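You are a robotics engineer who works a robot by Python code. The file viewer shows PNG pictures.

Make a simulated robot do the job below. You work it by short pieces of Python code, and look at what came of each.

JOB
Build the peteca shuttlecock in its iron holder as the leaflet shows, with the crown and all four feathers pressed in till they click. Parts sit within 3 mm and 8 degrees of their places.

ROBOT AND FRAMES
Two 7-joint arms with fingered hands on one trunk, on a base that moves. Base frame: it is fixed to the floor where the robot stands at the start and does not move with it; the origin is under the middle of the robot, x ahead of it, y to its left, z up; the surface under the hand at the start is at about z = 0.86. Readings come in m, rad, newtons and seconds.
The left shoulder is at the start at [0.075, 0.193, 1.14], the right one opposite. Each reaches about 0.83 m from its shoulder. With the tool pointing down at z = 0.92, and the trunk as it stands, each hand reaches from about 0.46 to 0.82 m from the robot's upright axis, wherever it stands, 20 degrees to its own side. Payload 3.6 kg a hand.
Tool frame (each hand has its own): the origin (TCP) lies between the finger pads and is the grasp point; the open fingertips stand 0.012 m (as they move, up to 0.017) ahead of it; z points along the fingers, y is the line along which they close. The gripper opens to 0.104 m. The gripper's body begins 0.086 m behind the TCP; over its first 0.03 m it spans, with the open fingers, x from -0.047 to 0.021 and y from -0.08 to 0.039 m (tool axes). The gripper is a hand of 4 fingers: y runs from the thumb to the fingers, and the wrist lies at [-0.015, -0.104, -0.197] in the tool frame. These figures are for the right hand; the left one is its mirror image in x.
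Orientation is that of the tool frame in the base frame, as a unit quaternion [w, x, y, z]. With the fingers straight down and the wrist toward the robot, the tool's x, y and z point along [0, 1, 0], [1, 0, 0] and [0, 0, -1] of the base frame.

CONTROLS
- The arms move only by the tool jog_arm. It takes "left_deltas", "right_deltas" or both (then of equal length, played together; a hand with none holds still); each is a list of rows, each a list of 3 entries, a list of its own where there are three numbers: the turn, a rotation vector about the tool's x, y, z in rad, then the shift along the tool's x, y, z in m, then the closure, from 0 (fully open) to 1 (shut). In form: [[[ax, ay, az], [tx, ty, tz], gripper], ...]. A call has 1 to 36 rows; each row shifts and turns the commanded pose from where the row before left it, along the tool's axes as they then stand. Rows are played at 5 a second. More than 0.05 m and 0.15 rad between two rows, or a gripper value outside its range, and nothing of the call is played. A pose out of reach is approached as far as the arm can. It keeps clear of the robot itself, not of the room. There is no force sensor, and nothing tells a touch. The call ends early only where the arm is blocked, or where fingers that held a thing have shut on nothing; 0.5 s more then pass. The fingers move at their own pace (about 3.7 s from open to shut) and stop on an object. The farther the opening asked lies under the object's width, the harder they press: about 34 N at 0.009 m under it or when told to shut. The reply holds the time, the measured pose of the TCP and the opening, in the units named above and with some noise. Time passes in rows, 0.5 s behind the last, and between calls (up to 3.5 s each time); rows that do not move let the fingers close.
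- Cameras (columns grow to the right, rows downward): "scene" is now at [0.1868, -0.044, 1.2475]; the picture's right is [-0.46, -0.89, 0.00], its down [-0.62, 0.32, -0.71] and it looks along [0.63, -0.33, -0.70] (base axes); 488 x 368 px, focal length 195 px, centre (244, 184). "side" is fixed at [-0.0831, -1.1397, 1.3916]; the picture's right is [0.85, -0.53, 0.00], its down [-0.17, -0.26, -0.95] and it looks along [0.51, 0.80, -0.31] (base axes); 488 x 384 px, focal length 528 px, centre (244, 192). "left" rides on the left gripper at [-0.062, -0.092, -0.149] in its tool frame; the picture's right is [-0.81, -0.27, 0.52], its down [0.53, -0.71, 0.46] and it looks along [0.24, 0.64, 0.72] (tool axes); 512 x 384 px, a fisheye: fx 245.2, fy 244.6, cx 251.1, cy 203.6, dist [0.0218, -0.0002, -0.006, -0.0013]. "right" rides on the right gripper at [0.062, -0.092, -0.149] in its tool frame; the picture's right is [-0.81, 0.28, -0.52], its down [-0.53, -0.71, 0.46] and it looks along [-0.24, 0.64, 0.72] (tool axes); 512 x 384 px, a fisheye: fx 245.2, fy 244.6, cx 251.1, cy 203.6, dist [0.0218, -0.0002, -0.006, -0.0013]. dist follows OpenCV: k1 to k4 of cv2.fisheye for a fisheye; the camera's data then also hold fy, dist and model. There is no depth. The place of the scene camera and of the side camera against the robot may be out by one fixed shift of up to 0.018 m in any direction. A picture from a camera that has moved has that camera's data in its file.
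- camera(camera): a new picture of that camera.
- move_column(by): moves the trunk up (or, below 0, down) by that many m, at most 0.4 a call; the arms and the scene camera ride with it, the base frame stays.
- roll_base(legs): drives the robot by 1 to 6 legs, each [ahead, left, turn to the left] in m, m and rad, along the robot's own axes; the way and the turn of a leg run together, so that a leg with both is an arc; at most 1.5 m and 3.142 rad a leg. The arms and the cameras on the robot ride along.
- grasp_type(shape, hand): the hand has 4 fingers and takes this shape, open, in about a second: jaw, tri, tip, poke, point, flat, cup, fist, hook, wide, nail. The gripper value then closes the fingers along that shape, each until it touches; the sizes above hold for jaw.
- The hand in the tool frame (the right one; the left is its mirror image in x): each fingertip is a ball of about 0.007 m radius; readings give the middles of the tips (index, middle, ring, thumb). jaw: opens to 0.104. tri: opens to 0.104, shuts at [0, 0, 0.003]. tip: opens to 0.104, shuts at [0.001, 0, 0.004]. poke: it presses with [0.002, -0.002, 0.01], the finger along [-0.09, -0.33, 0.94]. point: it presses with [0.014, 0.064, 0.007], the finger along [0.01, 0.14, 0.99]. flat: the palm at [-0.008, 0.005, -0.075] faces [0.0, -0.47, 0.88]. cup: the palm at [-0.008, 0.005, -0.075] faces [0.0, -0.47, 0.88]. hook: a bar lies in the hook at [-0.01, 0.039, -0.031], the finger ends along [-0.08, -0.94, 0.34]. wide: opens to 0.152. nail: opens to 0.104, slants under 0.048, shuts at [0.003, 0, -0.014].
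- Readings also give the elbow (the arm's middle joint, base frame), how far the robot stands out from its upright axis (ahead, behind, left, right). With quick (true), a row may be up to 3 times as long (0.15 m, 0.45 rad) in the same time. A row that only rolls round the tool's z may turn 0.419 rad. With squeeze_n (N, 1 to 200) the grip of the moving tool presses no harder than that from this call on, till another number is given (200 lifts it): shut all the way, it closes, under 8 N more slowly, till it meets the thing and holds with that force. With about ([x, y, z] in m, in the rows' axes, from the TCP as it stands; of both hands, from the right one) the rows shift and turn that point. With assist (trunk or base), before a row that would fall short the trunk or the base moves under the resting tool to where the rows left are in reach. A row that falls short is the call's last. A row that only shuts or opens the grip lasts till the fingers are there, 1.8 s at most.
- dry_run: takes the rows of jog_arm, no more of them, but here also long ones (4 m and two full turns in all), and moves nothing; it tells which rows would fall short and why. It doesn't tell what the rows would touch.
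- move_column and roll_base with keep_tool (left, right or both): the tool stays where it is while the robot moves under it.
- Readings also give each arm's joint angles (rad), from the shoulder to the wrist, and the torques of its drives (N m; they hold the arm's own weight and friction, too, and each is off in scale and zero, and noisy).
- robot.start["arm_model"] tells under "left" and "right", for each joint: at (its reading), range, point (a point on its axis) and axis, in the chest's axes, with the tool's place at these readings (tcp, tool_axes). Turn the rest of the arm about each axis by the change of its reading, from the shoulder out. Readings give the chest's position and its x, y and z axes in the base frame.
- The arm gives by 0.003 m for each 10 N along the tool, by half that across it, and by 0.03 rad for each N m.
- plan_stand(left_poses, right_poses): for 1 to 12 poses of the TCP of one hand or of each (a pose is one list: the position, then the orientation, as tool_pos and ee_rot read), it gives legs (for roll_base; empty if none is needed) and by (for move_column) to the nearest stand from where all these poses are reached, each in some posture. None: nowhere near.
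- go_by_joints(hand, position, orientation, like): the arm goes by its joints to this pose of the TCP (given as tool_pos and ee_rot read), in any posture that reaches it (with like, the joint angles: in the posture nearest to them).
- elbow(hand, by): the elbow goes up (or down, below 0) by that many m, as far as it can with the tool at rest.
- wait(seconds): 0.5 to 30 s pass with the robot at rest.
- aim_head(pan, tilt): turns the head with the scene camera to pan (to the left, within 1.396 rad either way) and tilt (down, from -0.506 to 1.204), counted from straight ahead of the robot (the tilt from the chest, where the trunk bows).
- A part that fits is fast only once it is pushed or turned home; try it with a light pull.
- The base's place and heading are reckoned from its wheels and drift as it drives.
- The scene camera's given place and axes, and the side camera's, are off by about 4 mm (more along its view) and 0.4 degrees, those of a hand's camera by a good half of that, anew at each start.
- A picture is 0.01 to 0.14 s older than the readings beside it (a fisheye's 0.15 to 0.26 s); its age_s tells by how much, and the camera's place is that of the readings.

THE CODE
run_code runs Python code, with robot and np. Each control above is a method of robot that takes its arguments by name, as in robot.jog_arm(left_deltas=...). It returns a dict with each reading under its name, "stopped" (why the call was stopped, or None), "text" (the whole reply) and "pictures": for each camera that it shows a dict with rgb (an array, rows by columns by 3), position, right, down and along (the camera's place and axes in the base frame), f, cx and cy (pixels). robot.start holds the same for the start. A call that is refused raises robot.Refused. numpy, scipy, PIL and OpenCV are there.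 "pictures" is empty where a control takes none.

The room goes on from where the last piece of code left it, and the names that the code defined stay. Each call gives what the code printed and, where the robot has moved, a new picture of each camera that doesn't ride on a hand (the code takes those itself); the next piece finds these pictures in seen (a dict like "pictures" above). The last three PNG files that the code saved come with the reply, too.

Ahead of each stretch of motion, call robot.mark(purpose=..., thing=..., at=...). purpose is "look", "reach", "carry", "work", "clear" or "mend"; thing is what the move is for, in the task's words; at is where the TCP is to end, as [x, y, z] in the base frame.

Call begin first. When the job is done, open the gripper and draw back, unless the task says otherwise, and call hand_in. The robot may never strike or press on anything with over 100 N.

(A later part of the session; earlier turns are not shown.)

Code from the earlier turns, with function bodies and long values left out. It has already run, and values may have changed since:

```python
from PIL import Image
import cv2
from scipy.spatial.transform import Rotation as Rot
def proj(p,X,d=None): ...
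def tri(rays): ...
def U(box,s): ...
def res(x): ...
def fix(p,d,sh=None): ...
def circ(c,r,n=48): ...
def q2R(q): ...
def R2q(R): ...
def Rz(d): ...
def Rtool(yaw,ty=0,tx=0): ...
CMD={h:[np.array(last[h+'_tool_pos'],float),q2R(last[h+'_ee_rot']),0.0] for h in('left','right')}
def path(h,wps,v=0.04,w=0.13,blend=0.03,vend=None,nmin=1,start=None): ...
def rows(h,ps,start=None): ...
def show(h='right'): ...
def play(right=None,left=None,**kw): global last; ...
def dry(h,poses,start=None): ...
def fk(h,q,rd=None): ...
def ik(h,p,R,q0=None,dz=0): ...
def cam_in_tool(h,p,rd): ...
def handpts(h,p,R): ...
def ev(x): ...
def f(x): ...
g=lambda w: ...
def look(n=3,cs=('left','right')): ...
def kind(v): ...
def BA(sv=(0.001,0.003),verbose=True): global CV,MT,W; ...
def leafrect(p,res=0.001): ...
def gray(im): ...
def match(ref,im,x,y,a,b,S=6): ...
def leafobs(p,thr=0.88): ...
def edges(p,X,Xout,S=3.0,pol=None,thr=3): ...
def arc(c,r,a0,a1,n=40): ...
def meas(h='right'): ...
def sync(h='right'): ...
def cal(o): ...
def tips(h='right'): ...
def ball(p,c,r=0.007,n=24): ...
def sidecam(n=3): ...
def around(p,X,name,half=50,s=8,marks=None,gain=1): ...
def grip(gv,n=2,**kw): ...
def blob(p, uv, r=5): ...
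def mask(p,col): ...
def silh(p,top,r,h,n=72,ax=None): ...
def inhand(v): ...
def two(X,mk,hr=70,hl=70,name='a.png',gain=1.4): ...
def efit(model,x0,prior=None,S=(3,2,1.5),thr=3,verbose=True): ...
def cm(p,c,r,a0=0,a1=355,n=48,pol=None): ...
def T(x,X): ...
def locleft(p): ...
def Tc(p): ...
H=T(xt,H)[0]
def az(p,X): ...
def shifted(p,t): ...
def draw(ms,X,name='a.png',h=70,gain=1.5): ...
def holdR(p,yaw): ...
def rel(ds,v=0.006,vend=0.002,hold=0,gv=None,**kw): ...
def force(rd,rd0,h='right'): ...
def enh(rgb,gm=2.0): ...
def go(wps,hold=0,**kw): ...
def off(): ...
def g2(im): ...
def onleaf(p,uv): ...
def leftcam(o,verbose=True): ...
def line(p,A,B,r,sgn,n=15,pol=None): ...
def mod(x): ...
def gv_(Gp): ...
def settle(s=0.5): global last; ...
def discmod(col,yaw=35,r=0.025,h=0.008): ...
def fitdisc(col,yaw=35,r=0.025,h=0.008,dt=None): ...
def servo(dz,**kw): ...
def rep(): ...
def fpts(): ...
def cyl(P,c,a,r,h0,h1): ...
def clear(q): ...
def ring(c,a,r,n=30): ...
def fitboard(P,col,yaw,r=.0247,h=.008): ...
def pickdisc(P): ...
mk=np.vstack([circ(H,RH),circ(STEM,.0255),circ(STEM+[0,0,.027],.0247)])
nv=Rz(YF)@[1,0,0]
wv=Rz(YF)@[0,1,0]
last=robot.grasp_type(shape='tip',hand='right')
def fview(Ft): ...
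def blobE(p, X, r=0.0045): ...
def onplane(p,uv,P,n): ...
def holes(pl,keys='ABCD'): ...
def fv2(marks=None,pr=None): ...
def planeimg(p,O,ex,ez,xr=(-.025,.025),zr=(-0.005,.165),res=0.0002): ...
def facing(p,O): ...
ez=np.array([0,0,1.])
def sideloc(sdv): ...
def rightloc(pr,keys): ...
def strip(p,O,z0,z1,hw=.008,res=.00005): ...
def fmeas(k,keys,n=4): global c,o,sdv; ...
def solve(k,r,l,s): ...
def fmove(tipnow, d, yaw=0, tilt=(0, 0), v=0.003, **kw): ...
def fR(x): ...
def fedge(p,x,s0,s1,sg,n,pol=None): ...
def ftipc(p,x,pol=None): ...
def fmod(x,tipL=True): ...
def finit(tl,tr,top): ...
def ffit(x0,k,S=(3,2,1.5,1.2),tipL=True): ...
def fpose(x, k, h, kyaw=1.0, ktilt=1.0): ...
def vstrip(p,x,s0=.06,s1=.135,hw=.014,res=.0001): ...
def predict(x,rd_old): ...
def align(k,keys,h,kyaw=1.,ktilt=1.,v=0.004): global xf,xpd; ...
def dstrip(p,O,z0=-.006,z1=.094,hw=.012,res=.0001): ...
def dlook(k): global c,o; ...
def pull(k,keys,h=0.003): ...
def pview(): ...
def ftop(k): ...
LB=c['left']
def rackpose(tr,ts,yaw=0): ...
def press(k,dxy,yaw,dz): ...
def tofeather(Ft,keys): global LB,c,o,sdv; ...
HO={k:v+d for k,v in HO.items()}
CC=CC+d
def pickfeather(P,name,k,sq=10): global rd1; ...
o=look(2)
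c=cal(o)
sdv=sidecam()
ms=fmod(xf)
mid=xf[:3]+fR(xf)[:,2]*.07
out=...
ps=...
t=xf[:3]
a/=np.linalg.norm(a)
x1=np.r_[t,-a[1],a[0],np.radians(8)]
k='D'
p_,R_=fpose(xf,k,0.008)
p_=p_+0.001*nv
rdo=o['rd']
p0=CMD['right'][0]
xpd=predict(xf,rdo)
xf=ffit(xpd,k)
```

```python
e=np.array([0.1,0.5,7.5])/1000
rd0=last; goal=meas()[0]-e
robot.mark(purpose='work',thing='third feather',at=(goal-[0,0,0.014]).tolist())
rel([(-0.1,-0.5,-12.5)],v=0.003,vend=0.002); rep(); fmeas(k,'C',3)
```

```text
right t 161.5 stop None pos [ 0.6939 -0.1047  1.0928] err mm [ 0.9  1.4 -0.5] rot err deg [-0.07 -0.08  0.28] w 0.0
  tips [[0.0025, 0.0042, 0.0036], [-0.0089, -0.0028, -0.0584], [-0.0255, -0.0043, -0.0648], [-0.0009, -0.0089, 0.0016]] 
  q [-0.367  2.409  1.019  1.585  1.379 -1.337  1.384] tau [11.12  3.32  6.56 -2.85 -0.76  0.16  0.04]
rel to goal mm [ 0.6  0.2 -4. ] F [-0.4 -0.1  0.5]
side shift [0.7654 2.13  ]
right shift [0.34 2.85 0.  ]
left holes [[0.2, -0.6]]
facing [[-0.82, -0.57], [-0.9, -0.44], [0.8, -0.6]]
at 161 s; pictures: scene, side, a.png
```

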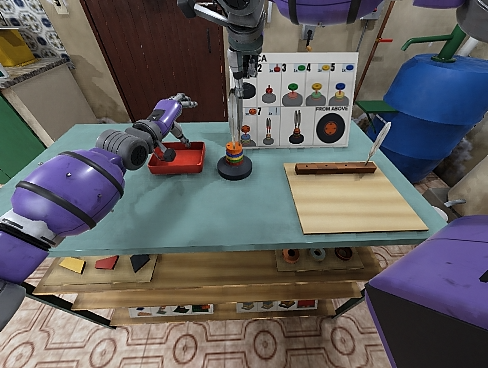

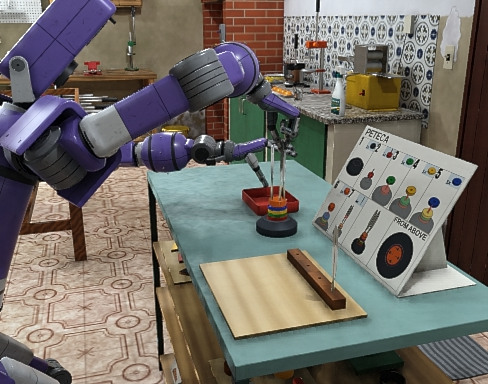

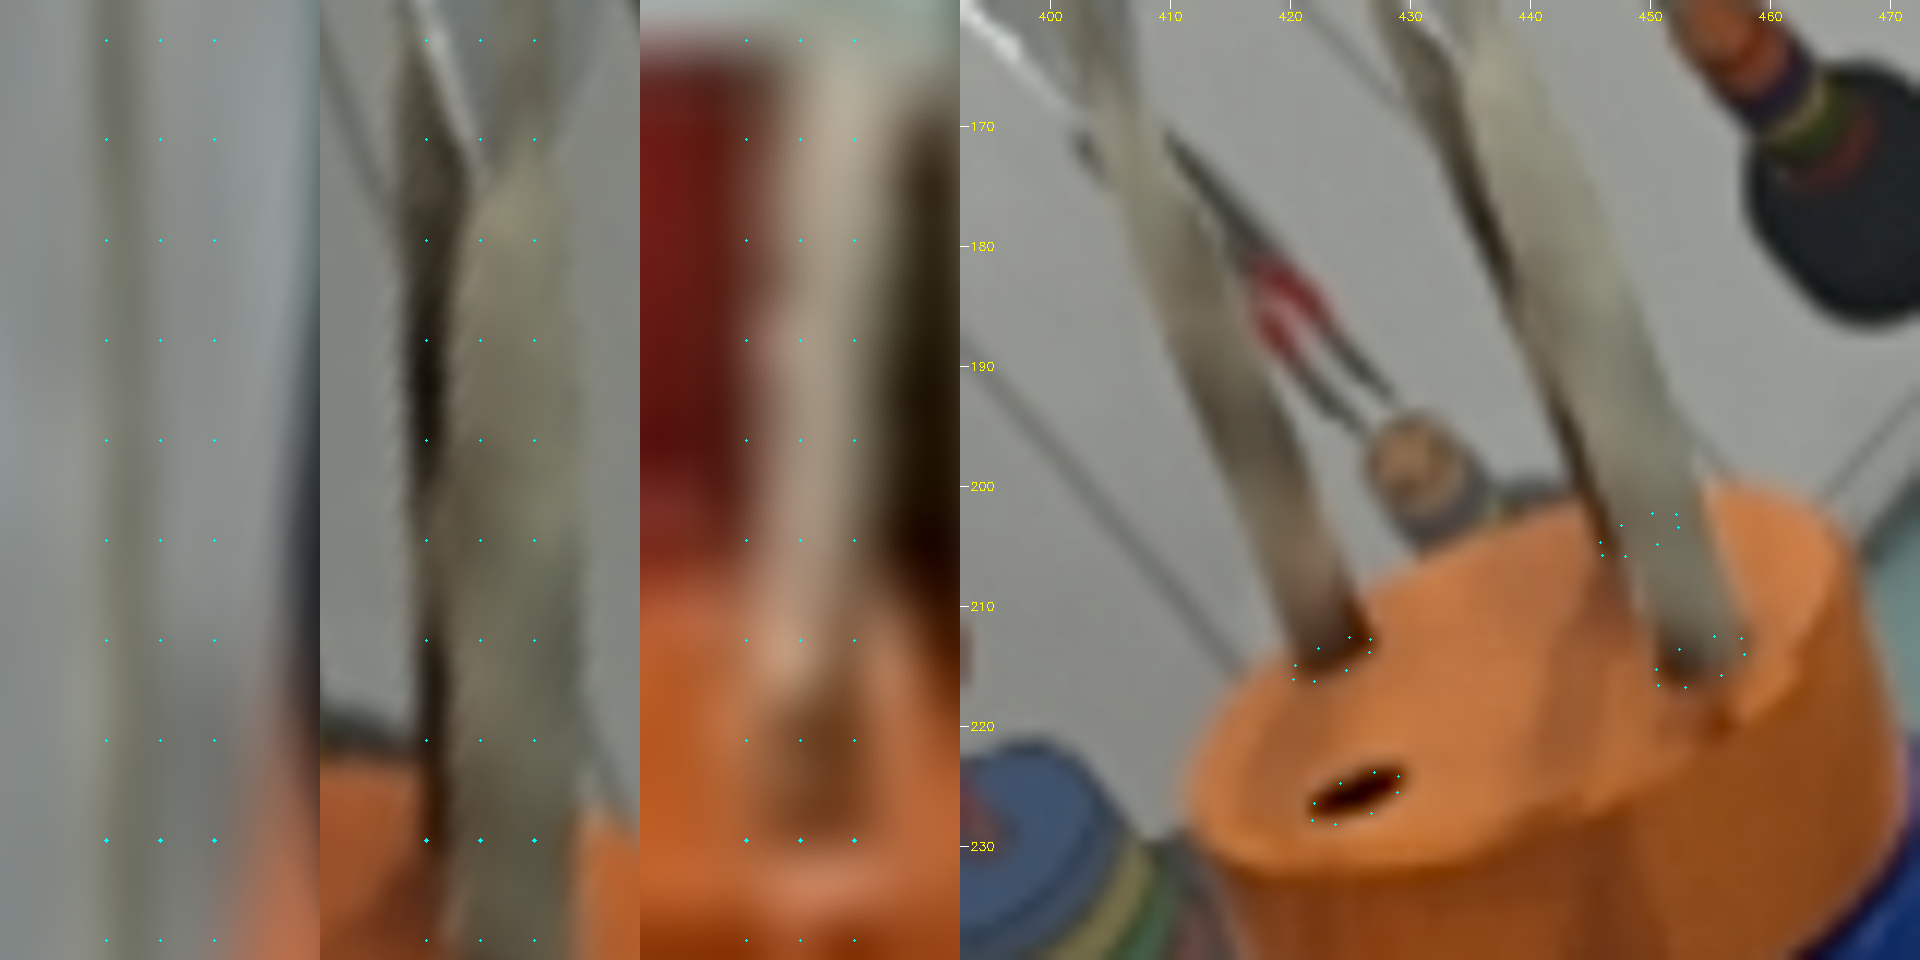

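```python
def lstrip(p,O,z0=-.006,z1=.16,hw=.03,res=.00018):
    ex=facing(p,O); a,b=np.meshgrid(np.arange(-hw,hw,res),np.arange(z1,z0,-res)); X=O+a[...,None]*ex+b[...,None]*ez
    uv=proj(p,X.reshape(-1,3)).reshape(*a.shape,2).astype(np.float32); im=cv2.remap(p['rgb'],uv[...,0],uv[...,1],cv2.INTER_CUBIC)
    im=np.clip((im.astype(float)-30)*1.4,0,255).astype(np.uint8)
    for z in np.arange(0,z1,.01):
        y=int((z1-z)/res); cv2.putText(im,str(int(round(z*1000))),(2,y+4),0,.4,(0,255,255),1)
        for dx in (-.01,-.005,0,.005,.01): cv2.circle(im,(int((hw+dx)/res),y),1 if dx==0 else 0,(0,255,255) if dx else (255,0,0),-1)
    return im
Image.fromarray(np.hstack([lstrip(p__,HO[k]) for p__ in (cal(o)['right'],c['left'],sdv,c['scene'])])).save('a.png')
print([ (facing(p__,HO[k])@nv, facing(p__,HO[k])@wv) for p__ in (c['right'],c['left'],sdv,c['scene'])])
```

```text
Traceback (most recent call last):
  File "code87", line 9, in <module>
    Image.fromarray(np.hstack([lstrip(p__,HO[k]) for p__ in (cal(o)['right'],c['left'],sdv,c['scene'])])).save('a.png')
                                                                                           ~^^^^^^^^^
KeyError: 'scene'
at 161 s; pictures: none, as the robot has not moved
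```

```python
print(o.keys(),c.keys())
Image.fromarray(np.hstack([lstrip(p__,HO[k]) for p__ in (cal(o)['right'],c['left'],sdv)])).save('a.png')
print([ (facing(p__,HO[k])@nv, facing(p__,HO[k])@wv) for p__ in (c['right'],c['left'],sdv)])
print(((tips()[[0,3]]-HO[k])*1000)@np.array([nv,wv,ez]).T)
```

```text
dict_keys(['left', 'right', 'rd', 'cmd']) dict_keys(['left', 'right'])
[(np.float64(-0.6344751902258274), np.float64(-0.7729432275322038)), (np.float64(-0.7430698763484502), np.float64(-0.6692138364256219)), (np.float64(0.9346545079289132), np.float64(-0.35555723984776455))]
[[ 10.3066  -1.125  142.6266]
 [ -3.2268  -2.6078 143.9745]]
at 161 s; pictures: a.png
```

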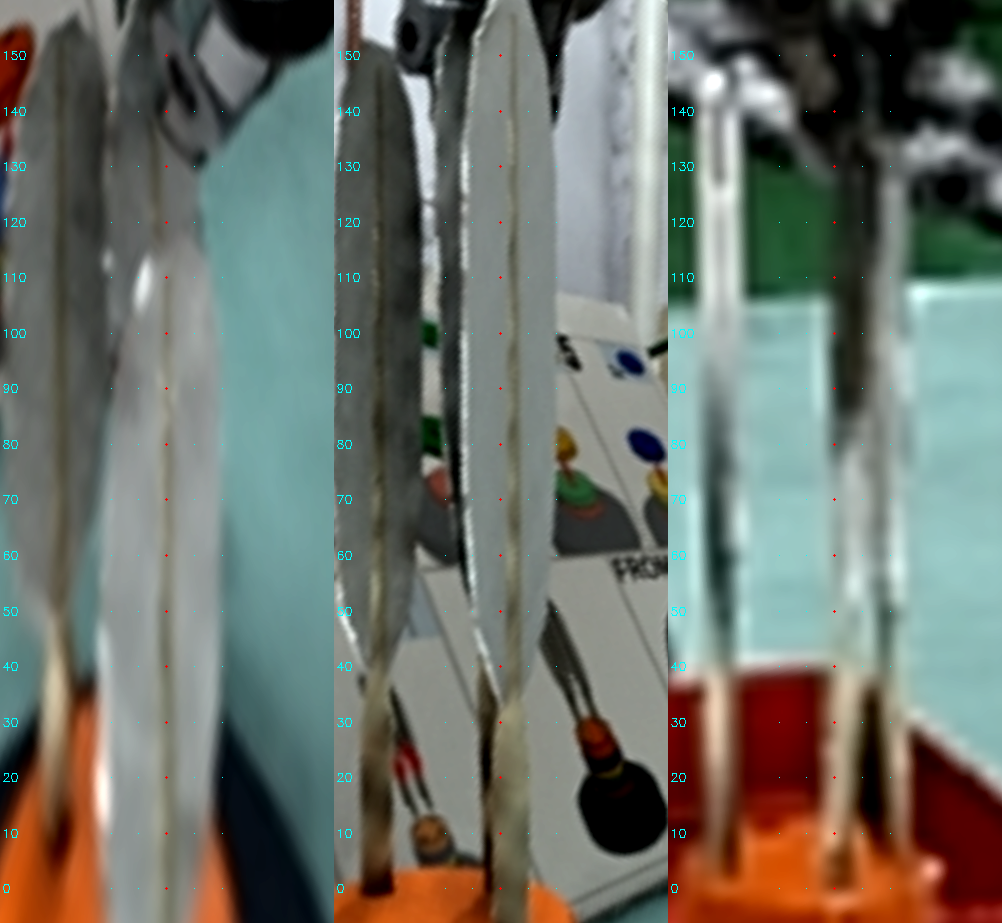

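```python
def press2(k,n_deg,w_deg,yaw,dz):
    # turn the feather about the hole so that its top moves by n_deg toward +n, w_deg toward +w, then press
    p,R,_=CMD['right']; d=np.radians(n_deg)*nv+np.radians(w_deg)*wv; Q=Rot.from_rotvec(np.cross(ez,d)).as_matrix()@Rz(yaw)
    arm=meas()[0]-HO[k]; p1=p+Q@arm-arm-[0,0,.004]
    go([(p1,Q@R,None),(p1-[0,0,(dz-4)/1000],None,None)],v=0.003,w=0.06,vend=0.002,blend=0.001); rep(); dlook(k)
DS=[dstrip(c['left'],HO[k])]; rd0=last; RB0=cal(o)['right']
press2(k,-1.5,-0.3,0,16); LP_=c['left']
sdv=sideloc(sidecam(6))
Image.fromarray(np.hstack([lstrip(p__,HO[k]) for p__ in (c['right'],c['left'],sdv)])).save('b.png')
```

```text
rows 7
right t 163.3 stop None pos [ 0.689  -0.1048  1.0846] err mm [-0.1  1.   7.2] rot err deg [-0.28 -0.15  0.21] w 0.0
  tips [[0.0025, 0.0042, 0.0036], [-0.0089, -0.0028, -0.0584], [-0.0255, -0.0043, -0.0648], [0.0006, -0.0077, 0.0025]] 
  q [-0.365  2.389  1.002  1.651  1.33  -1.321  1.449] tau [ 6.18  3.21  3.37 -0.67  0.68  0.05 -0.05]
rel to goal mm [ -4.3   0.1 -12.2] F [ 1.3 -1.4  9.6]
side shift [0.3371 1.6985]
at 163 s; pictures: scene, side, a.png, b.png
```

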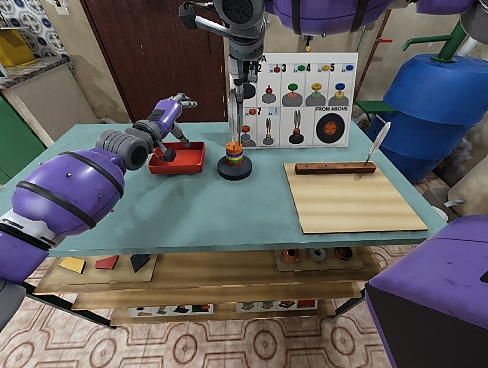

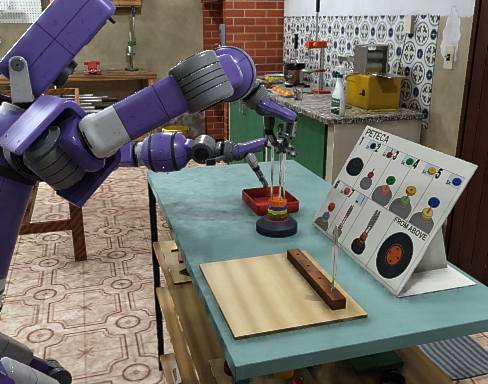

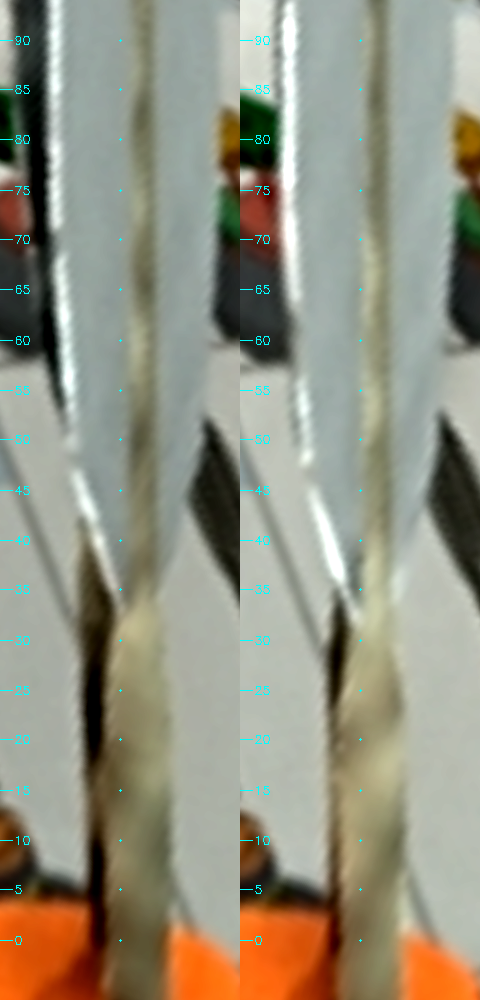

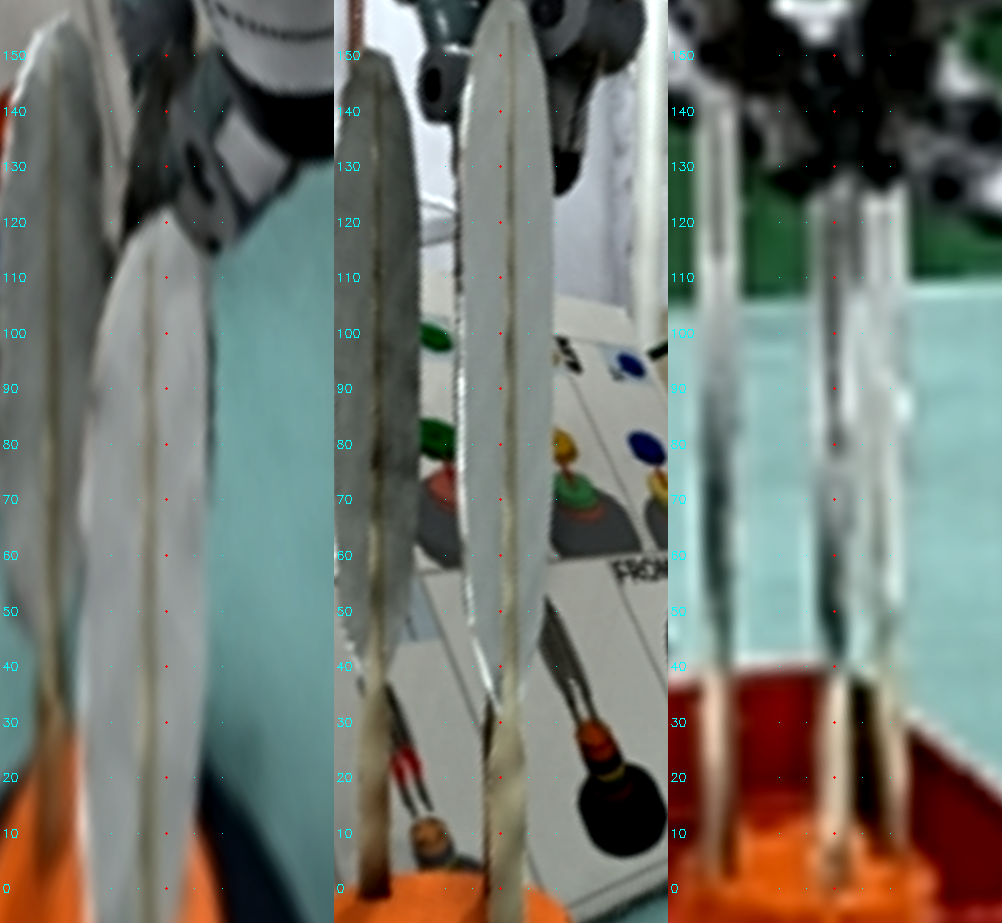

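```python
pull(k,'C',0.0045)
sd2=sideloc(sidecam(6))
Image.fromarray(np.hstack([lstrip(p__,HO[k]) for p__ in (c['right'],c['left'],sdv,sd2)])).save('c.png')
```

```text
right t 164.5 stop None pos [ 0.6885 -0.1049  1.088 ] err mm [-0.6  0.9 -2.1] rot err deg [ 0.04 -0.22  0.21] w 0.0
  tips [[0.0025, 0.0042, 0.0036], [-0.0089, -0.0028, -0.0584], [-0.0255, -0.0043, -0.0648], [0.001, -0.0071, 0.0014]] 
  q [-0.353  2.389  1.004  1.642  1.347 -1.33   1.431] tau [11.3   4.37  6.81 -3.29 -0.77  0.08  0.02]
rel to goal mm [-4.7 -0.1 -8.7] F [-0.  -0.2 -0.2]
side shift [1.7619 1.3351]
at 165 s; pictures: scene, side, a.png, b.png, c.png
```

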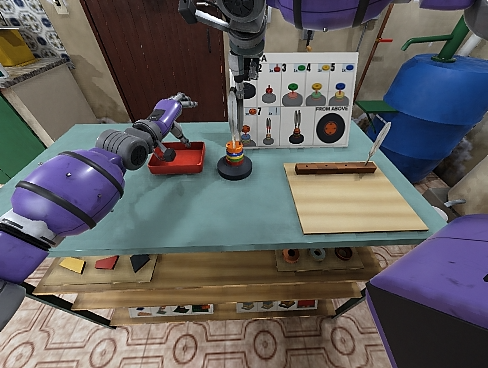

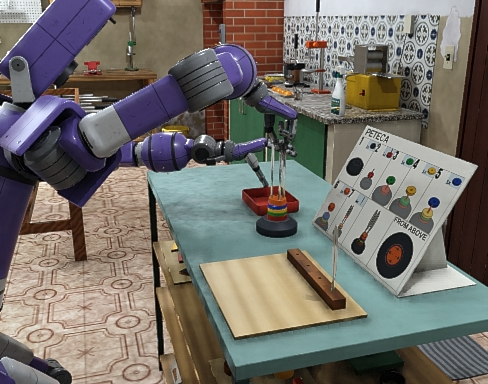

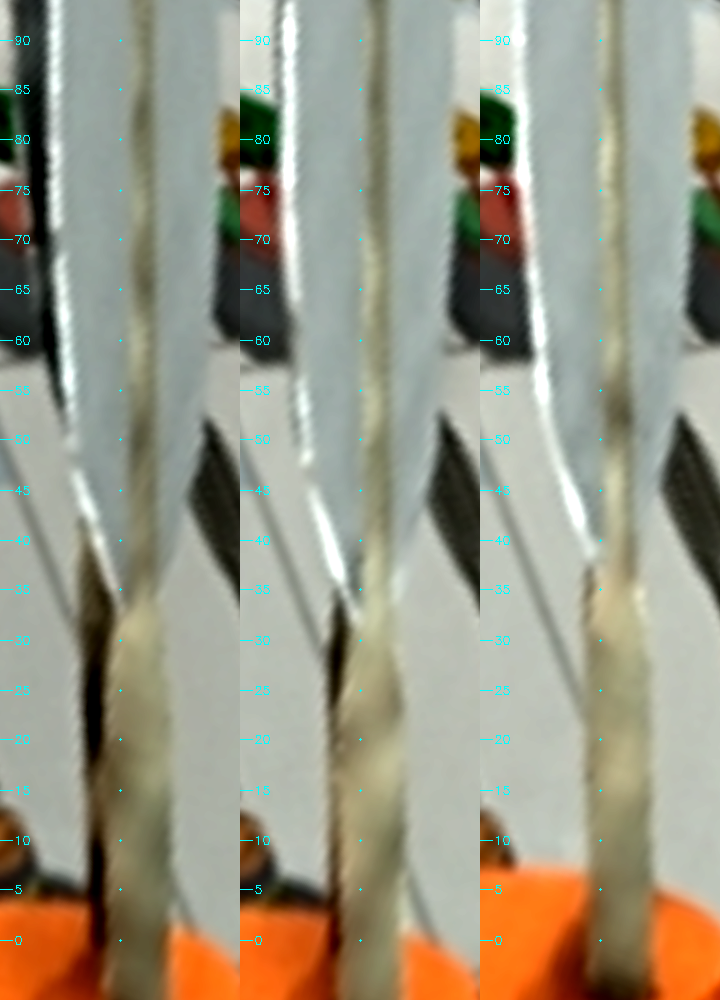

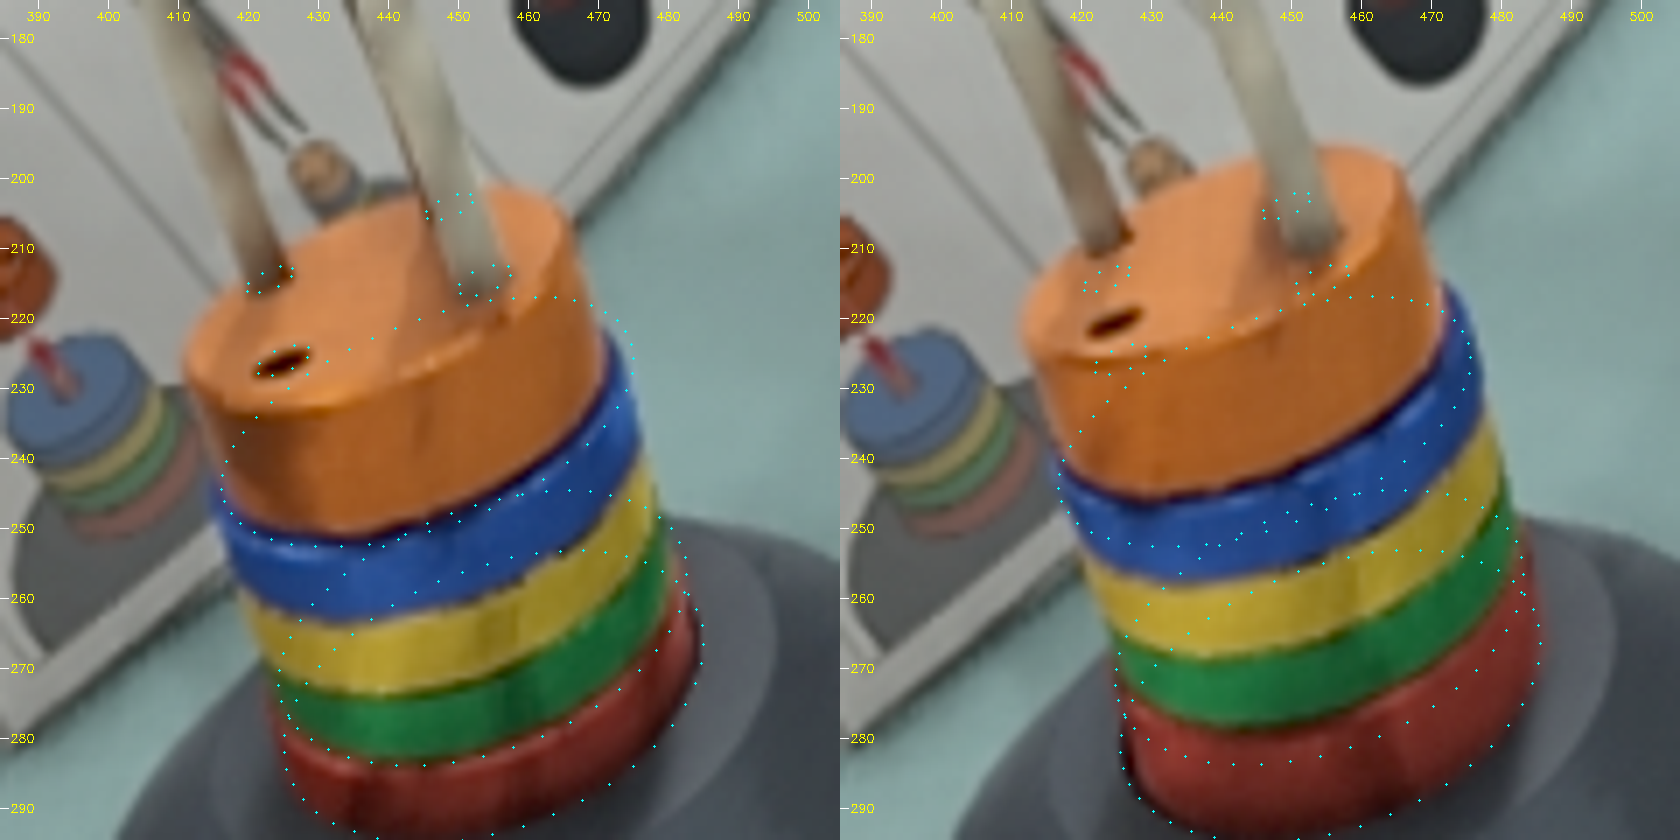

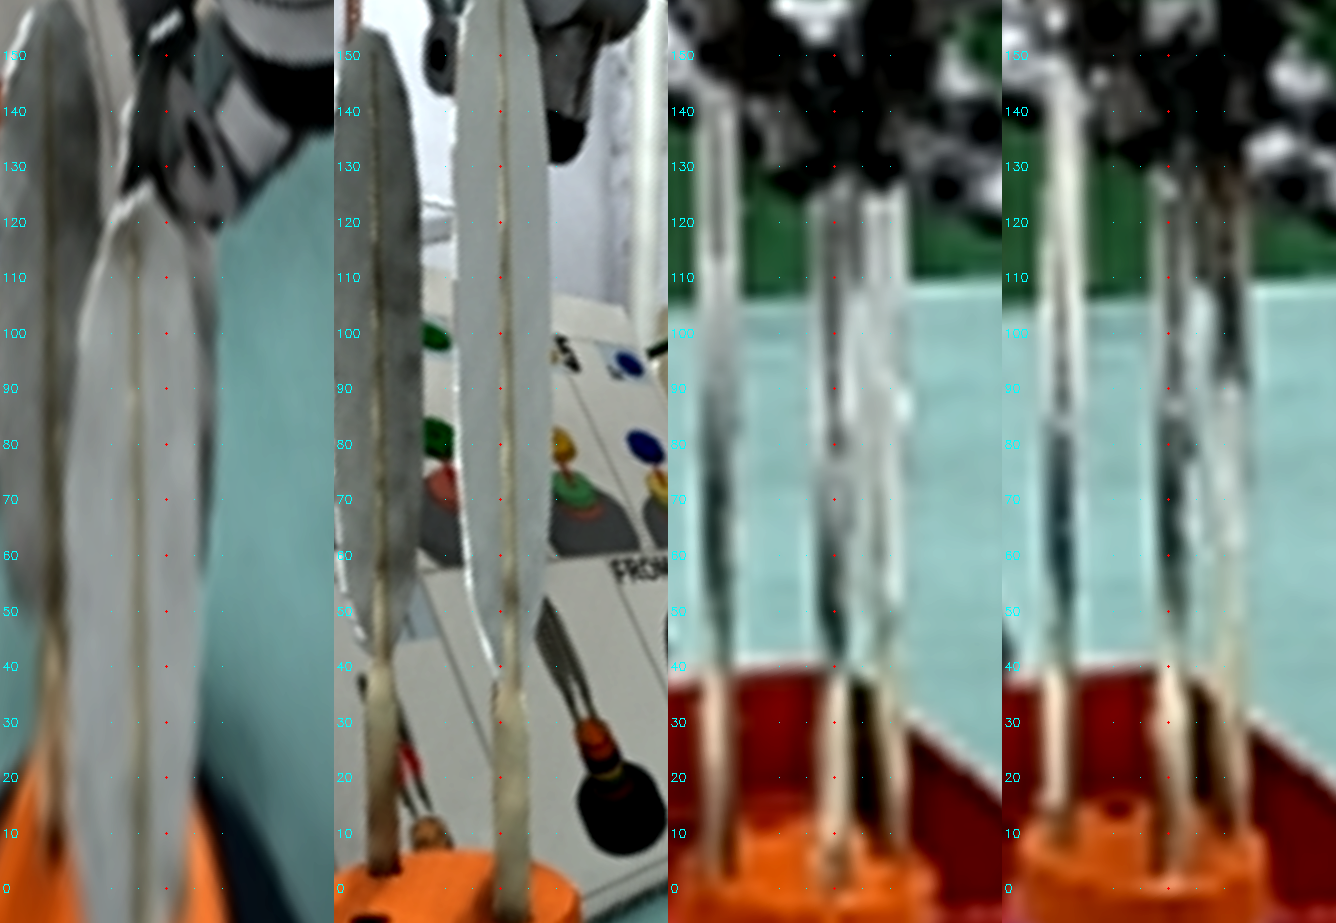

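```python
rel([(0,0,-5.0)],v=0.003,vend=0.002); rep()
robot.mark(purpose='clear',thing='third feather',at=(CMD['right'][0]+[0,0,.05]).tolist())
grip(g(.018),2); show()
Ft=ftop(4)+0.0025*wv
robot.mark(purpose='reach',thing='fourth feather',at=(Ft-[0,0,0.013]).tolist())
tofeather(Ft,'C')
```

```text
right t 165.8 stop None pos [ 0.6886 -0.1058  1.0881] err mm [-0.5 -0.   3. ] rot err deg [-0.12 -0.19  0.37] w 0.0006
  tips [[0.0056, 0.0039, 0.0037], [-0.0089, -0.0028, -0.0584], [-0.0255, -0.0043, -0.0648], [0.0018, -0.0069, 0.0022]] 
  q [-0.354  2.391  1.002  1.646  1.342 -1.326  1.44 ] tau [ 8.91  4.58  5.36 -1.54 -0.05  0.15  0.04]
rel to goal mm [-4.7 -0.9 -8.7] F [ 1.1 -1.5  4. ]
right t 167.6 stop None pos [ 0.6879 -0.1041  1.0838] err mm [-1.2  1.7 -1.3] rot err deg [ 0.   -0.38  0.2 ] w 0.0183
  tips [[0.0, 0.0154, 0.0038], [-0.0084, -0.0044, -0.0475], [-0.0246, -0.0076, -0.0557], [-0.0003, -0.017, 0.0032]] 
  q [-0.358  2.391  1.     1.649  1.34  -1.325  1.443] tau [11.16  3.82  6.66 -3.04 -0.77  0.11  0.03]
right t 167.6 stop None pos [ 0.6879 -0.1041  1.0838] err mm [-1.2  1.7 -1.3] rot err deg [ 0.   -0.38  0.2 ] w 0.0183
  tips [[0.0, 0.0154, 0.0038], [-0.0084, -0.0044, -0.0475], [-0.0246, -0.0076, -0.0557], [-0.0003, -0.017, 0.0032]] 
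  q [-0.358  2.391  1.     1.649  1.34  -1.325  1.443] tau [11.16  3.82  6.66 -3.04 -0.77  0.11  0.03]
rows 16
right t 171.4 stop None pos [ 0.5532 -0.4571  1.0515] err mm [-1.1  0.4 -0.7] rot err deg [ 0.19 -0.43  0.3 ] w 0.0232
  tips [[0.0, 0.0183, 0.0045], [-0.0079, -0.0031, -0.0469], [-0.0246, -0.0076, -0.0557], [0.0, -0.0198, 0.0035]] 
  q [ 0.035  1.403  1.009  1.628  1.222 -1.477  0.293] tau [ 5.27 14.89  6.93  0.64 -0.2   0.52  0.08]
right t 171.9 stop None pos [ 0.5533 -0.457   1.0519] err mm [-1.   0.5 -0.3] rot err deg [ 0.02 -0.41  0.3 ] w 0.0232
  tips [[0.0, 0.0183, 0.0045], [-0.0079, -0.0031, -0.0469], [-0.0246, -0.0076, -0.0557], [0.0, -0.0198, 0.0035]] 
  q [ 0.037  1.403  1.009  1.628  1.222 -1.477  0.293] tau [ 5.16 14.44  6.77  0.76 -0.27  0.48  0.03]
left cam 12 [ 0.36  0.31 -0.28 -0.3   1.35 -1.24] med 0.0464
{'C': array([-3.6,  1.2, -0. ])}
at 172 s; pictures: scene, side, a.png, b.png
```

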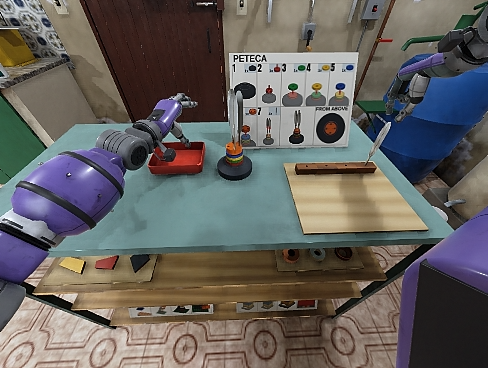

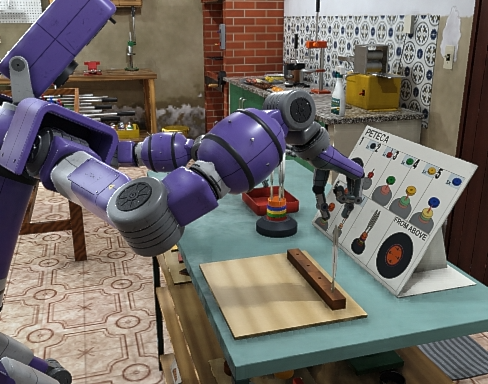

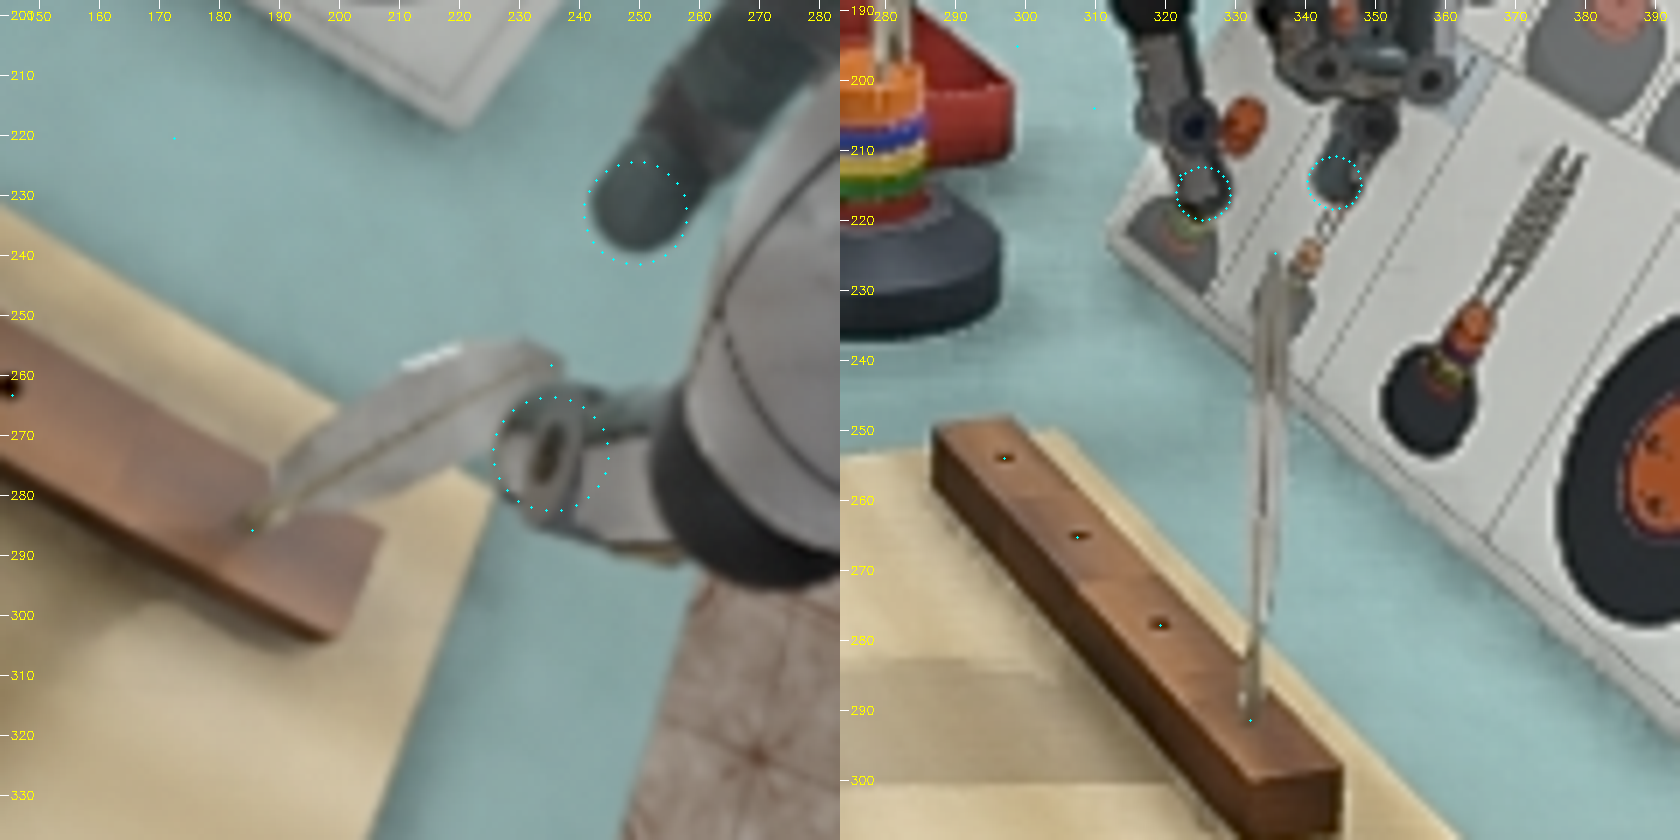

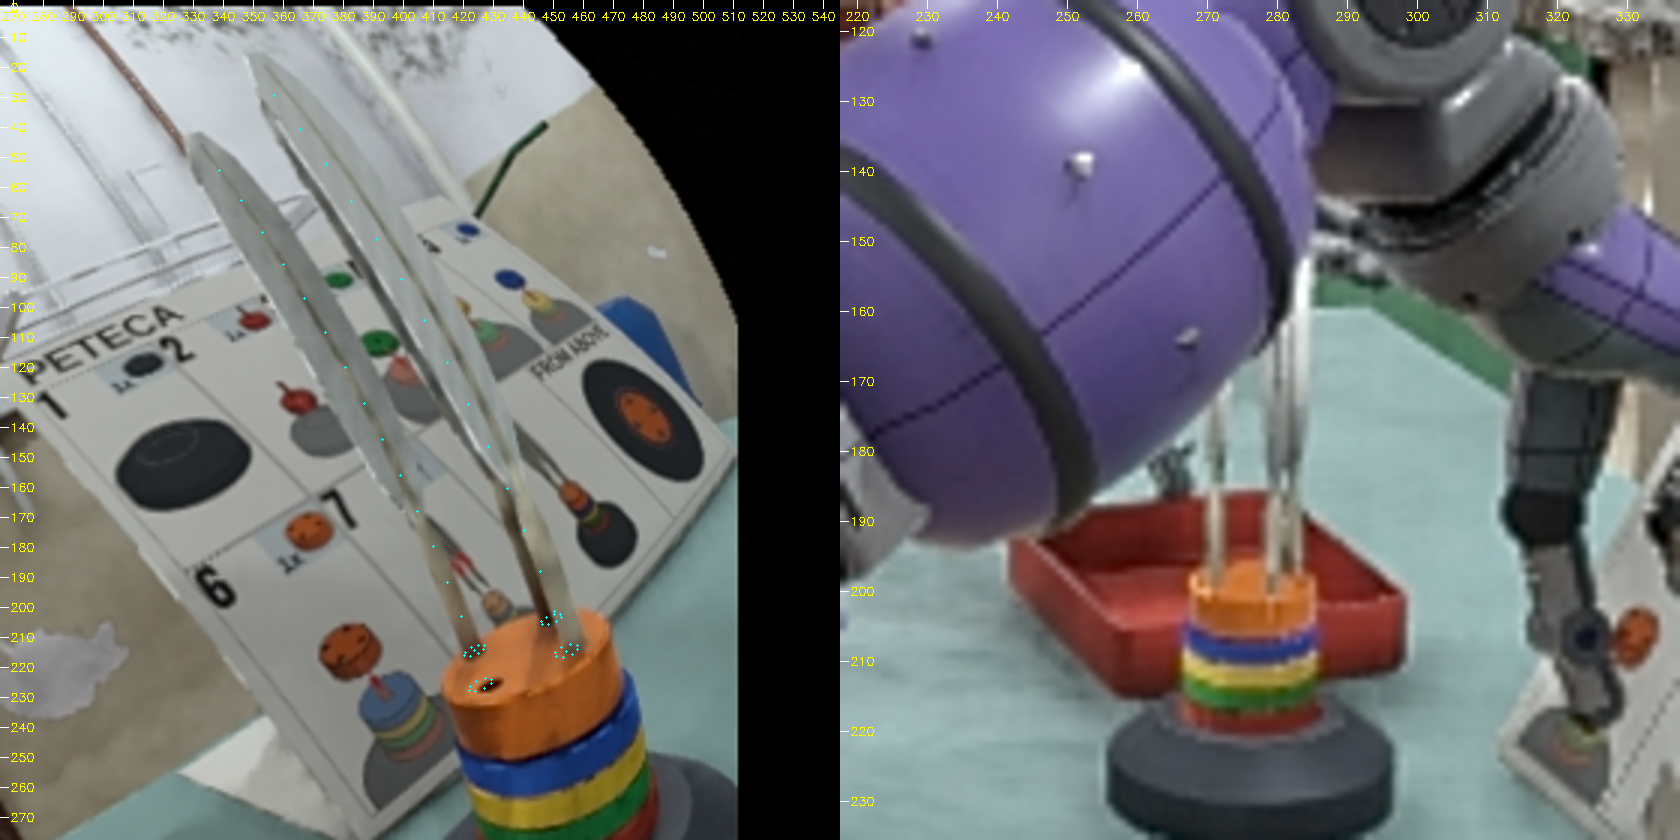

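```python
Image.fromarray(np.hstack([around(p__,H+[0,0,.03],None,65,7,np.vstack([mk]+[circ(v,.003,8) for v in HO.values()]),1.5) for p__ in(LP_,LB)])).save('b.png')
Image.fromarray(np.hstack([lstrip(p__,CC,hw=.04) for p__ in (LP_,LB,sdv)])).save('c.png')
```

```text
at 172 s; pictures: b.png, c.png
```

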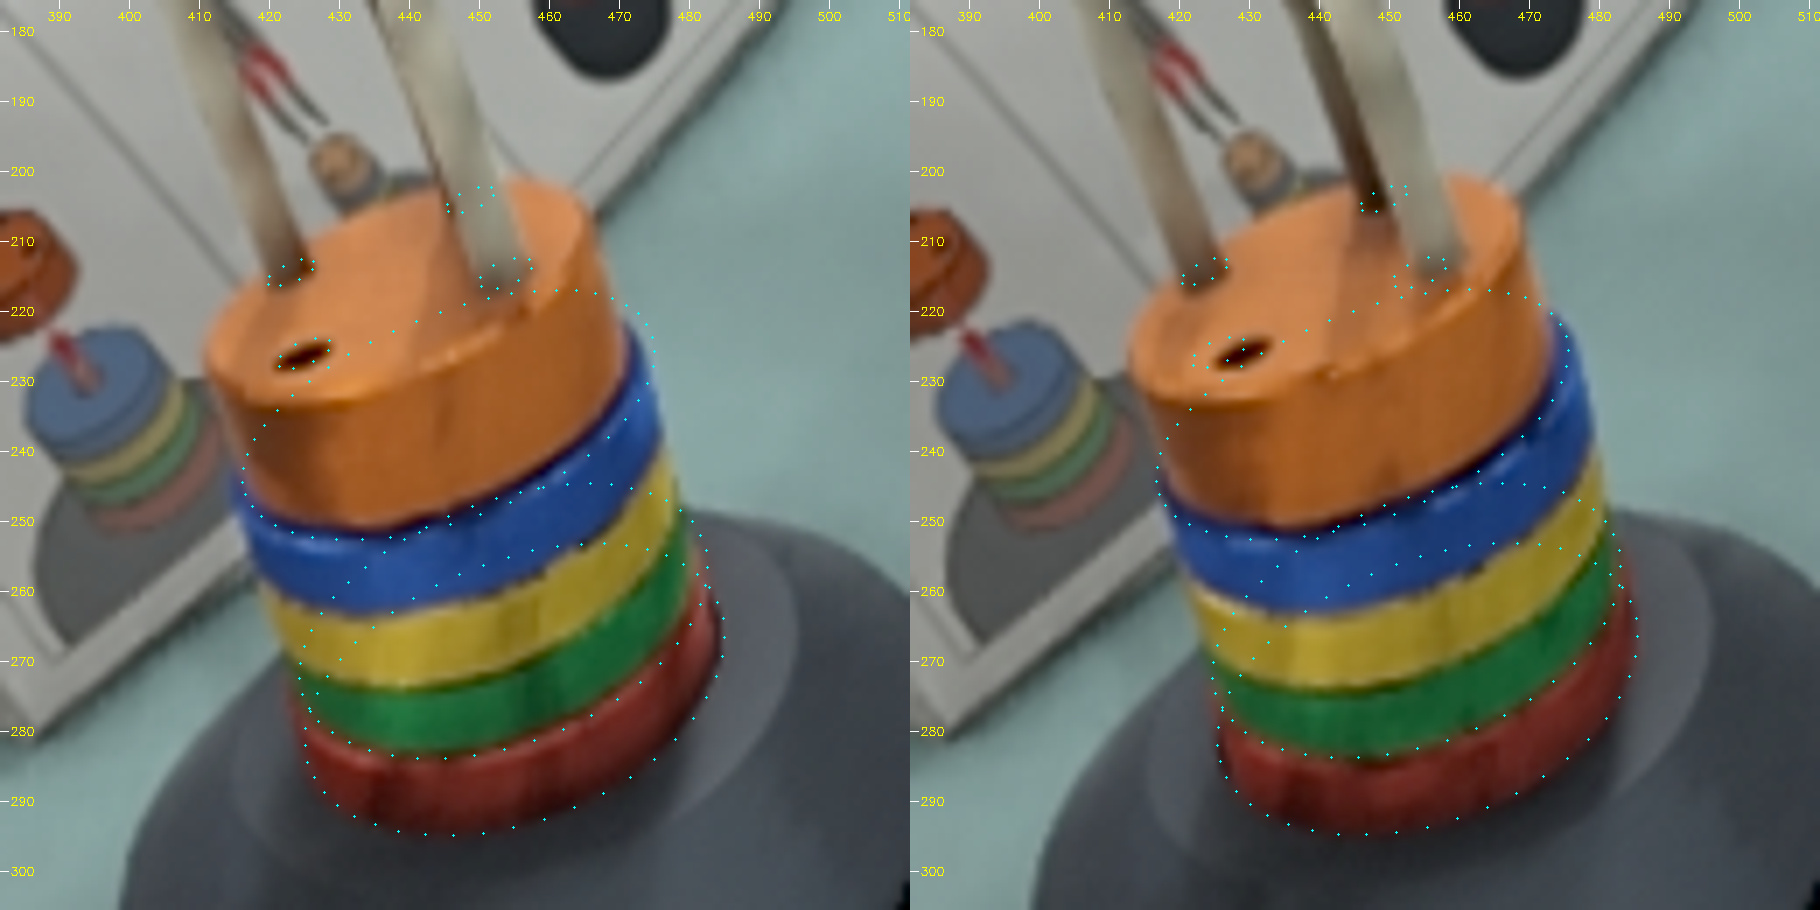

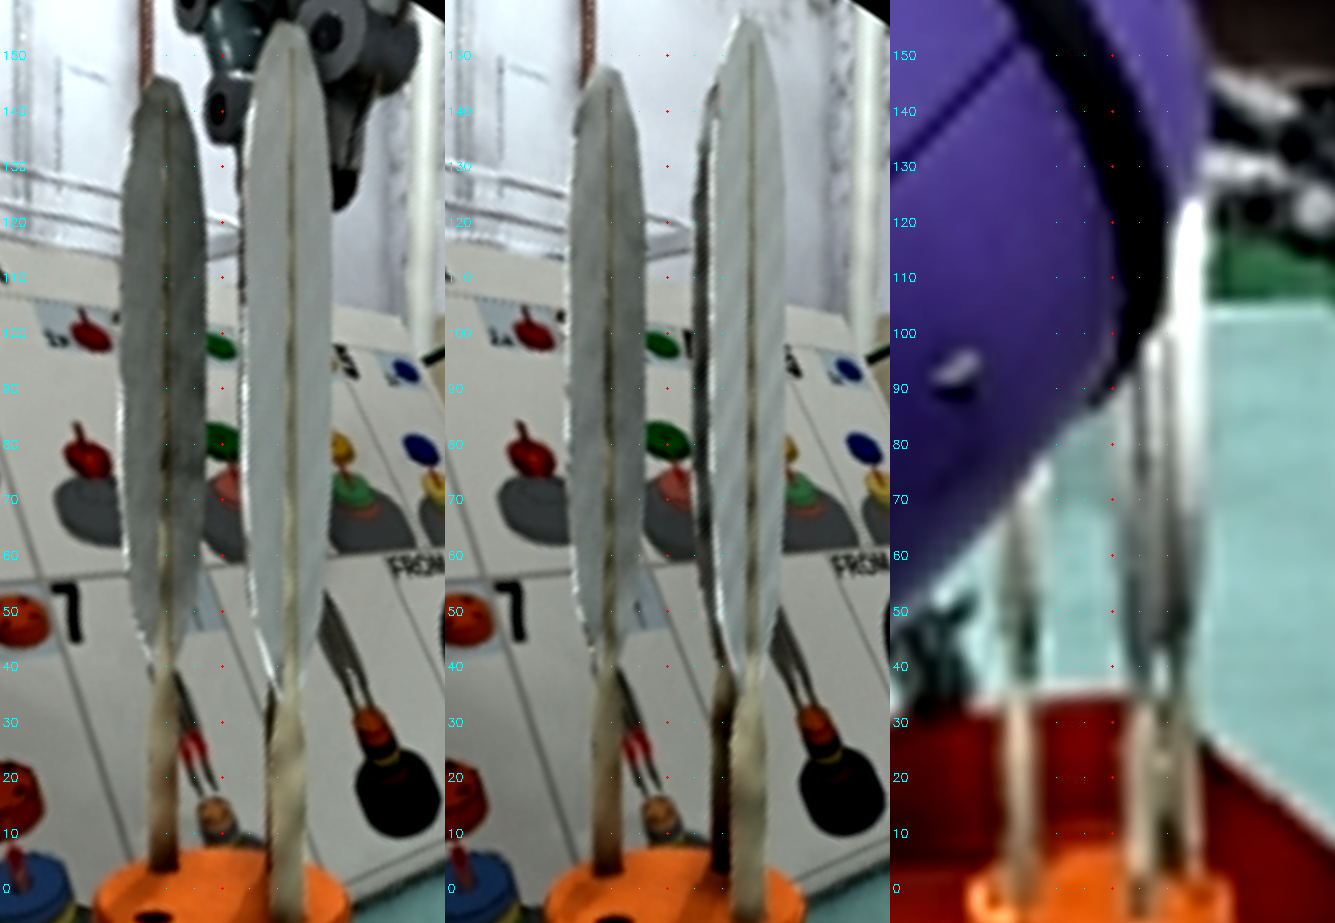

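```python
HO_old={k_:v.copy() for k_,v in HO.items()}; CC_old=CC.copy()
def smod(x,pl=None):
    pl=pl or LB
    C_=CC_old+[x[0],x[1],0]; Q=Rz(np.degrees(x[2])); ho={k_:C_+Q@(v-CC_old) for k_,v in HO_old.items()}
    ms=[line(pl,C_-[0,0,.014],C_-[0,0,.003],.0225+x[3],s,10,[-.5,-1,0]) for s in(1,-1)]
    ms+=[(pl,circ(ho['C'],.0031,16),circ(ho['C'],.0041,16),None)]
    for k_,sgs in (('A',(1,-1)),('B',(1,-1))):
        ms+=[line(pl,ho[k_]+[0,0,.002],ho[k_]+[0,0,.02 if k_=='A' else .008],.0029,s,8,None) for s in sgs]
    return ms
x0=np.array([-0.0011,0.0008,np.radians(9),0])
xs=efit(smod,x0,S=(2,1.5,1.2)); print(xs[:2]*1000,np.degrees(xs[2]),xs[3]*1000)
xs0=efit(lambda x:smod(x,LP_),np.zeros(4),S=(2,1.5,1.2)); print(xs0[:2]*1000,np.degrees(xs0[2]),xs0[3]*1000)
Image.fromarray(np.hstack([around(p__,CC,None,40,11,np.vstack([m[1] for m in smod(x_,p__)]),1.5) for p__,x_ in((LP_,xs0),(LB,xs))])).save('b.png')
```

```text
efit [-0.0018  0.0009  0.1092  0.001 ] med px 0.1725 n 66
[-1.7655  0.8857] 6.2563793251120625 1.0363293992680978
efit [-0.0004  0.0011 -0.0148  0.0008] med px 0.1875 n 63
[-0.3729  1.1228] -0.8472949577971979 0.8231764212822594
at 172 s; pictures: b.png
```

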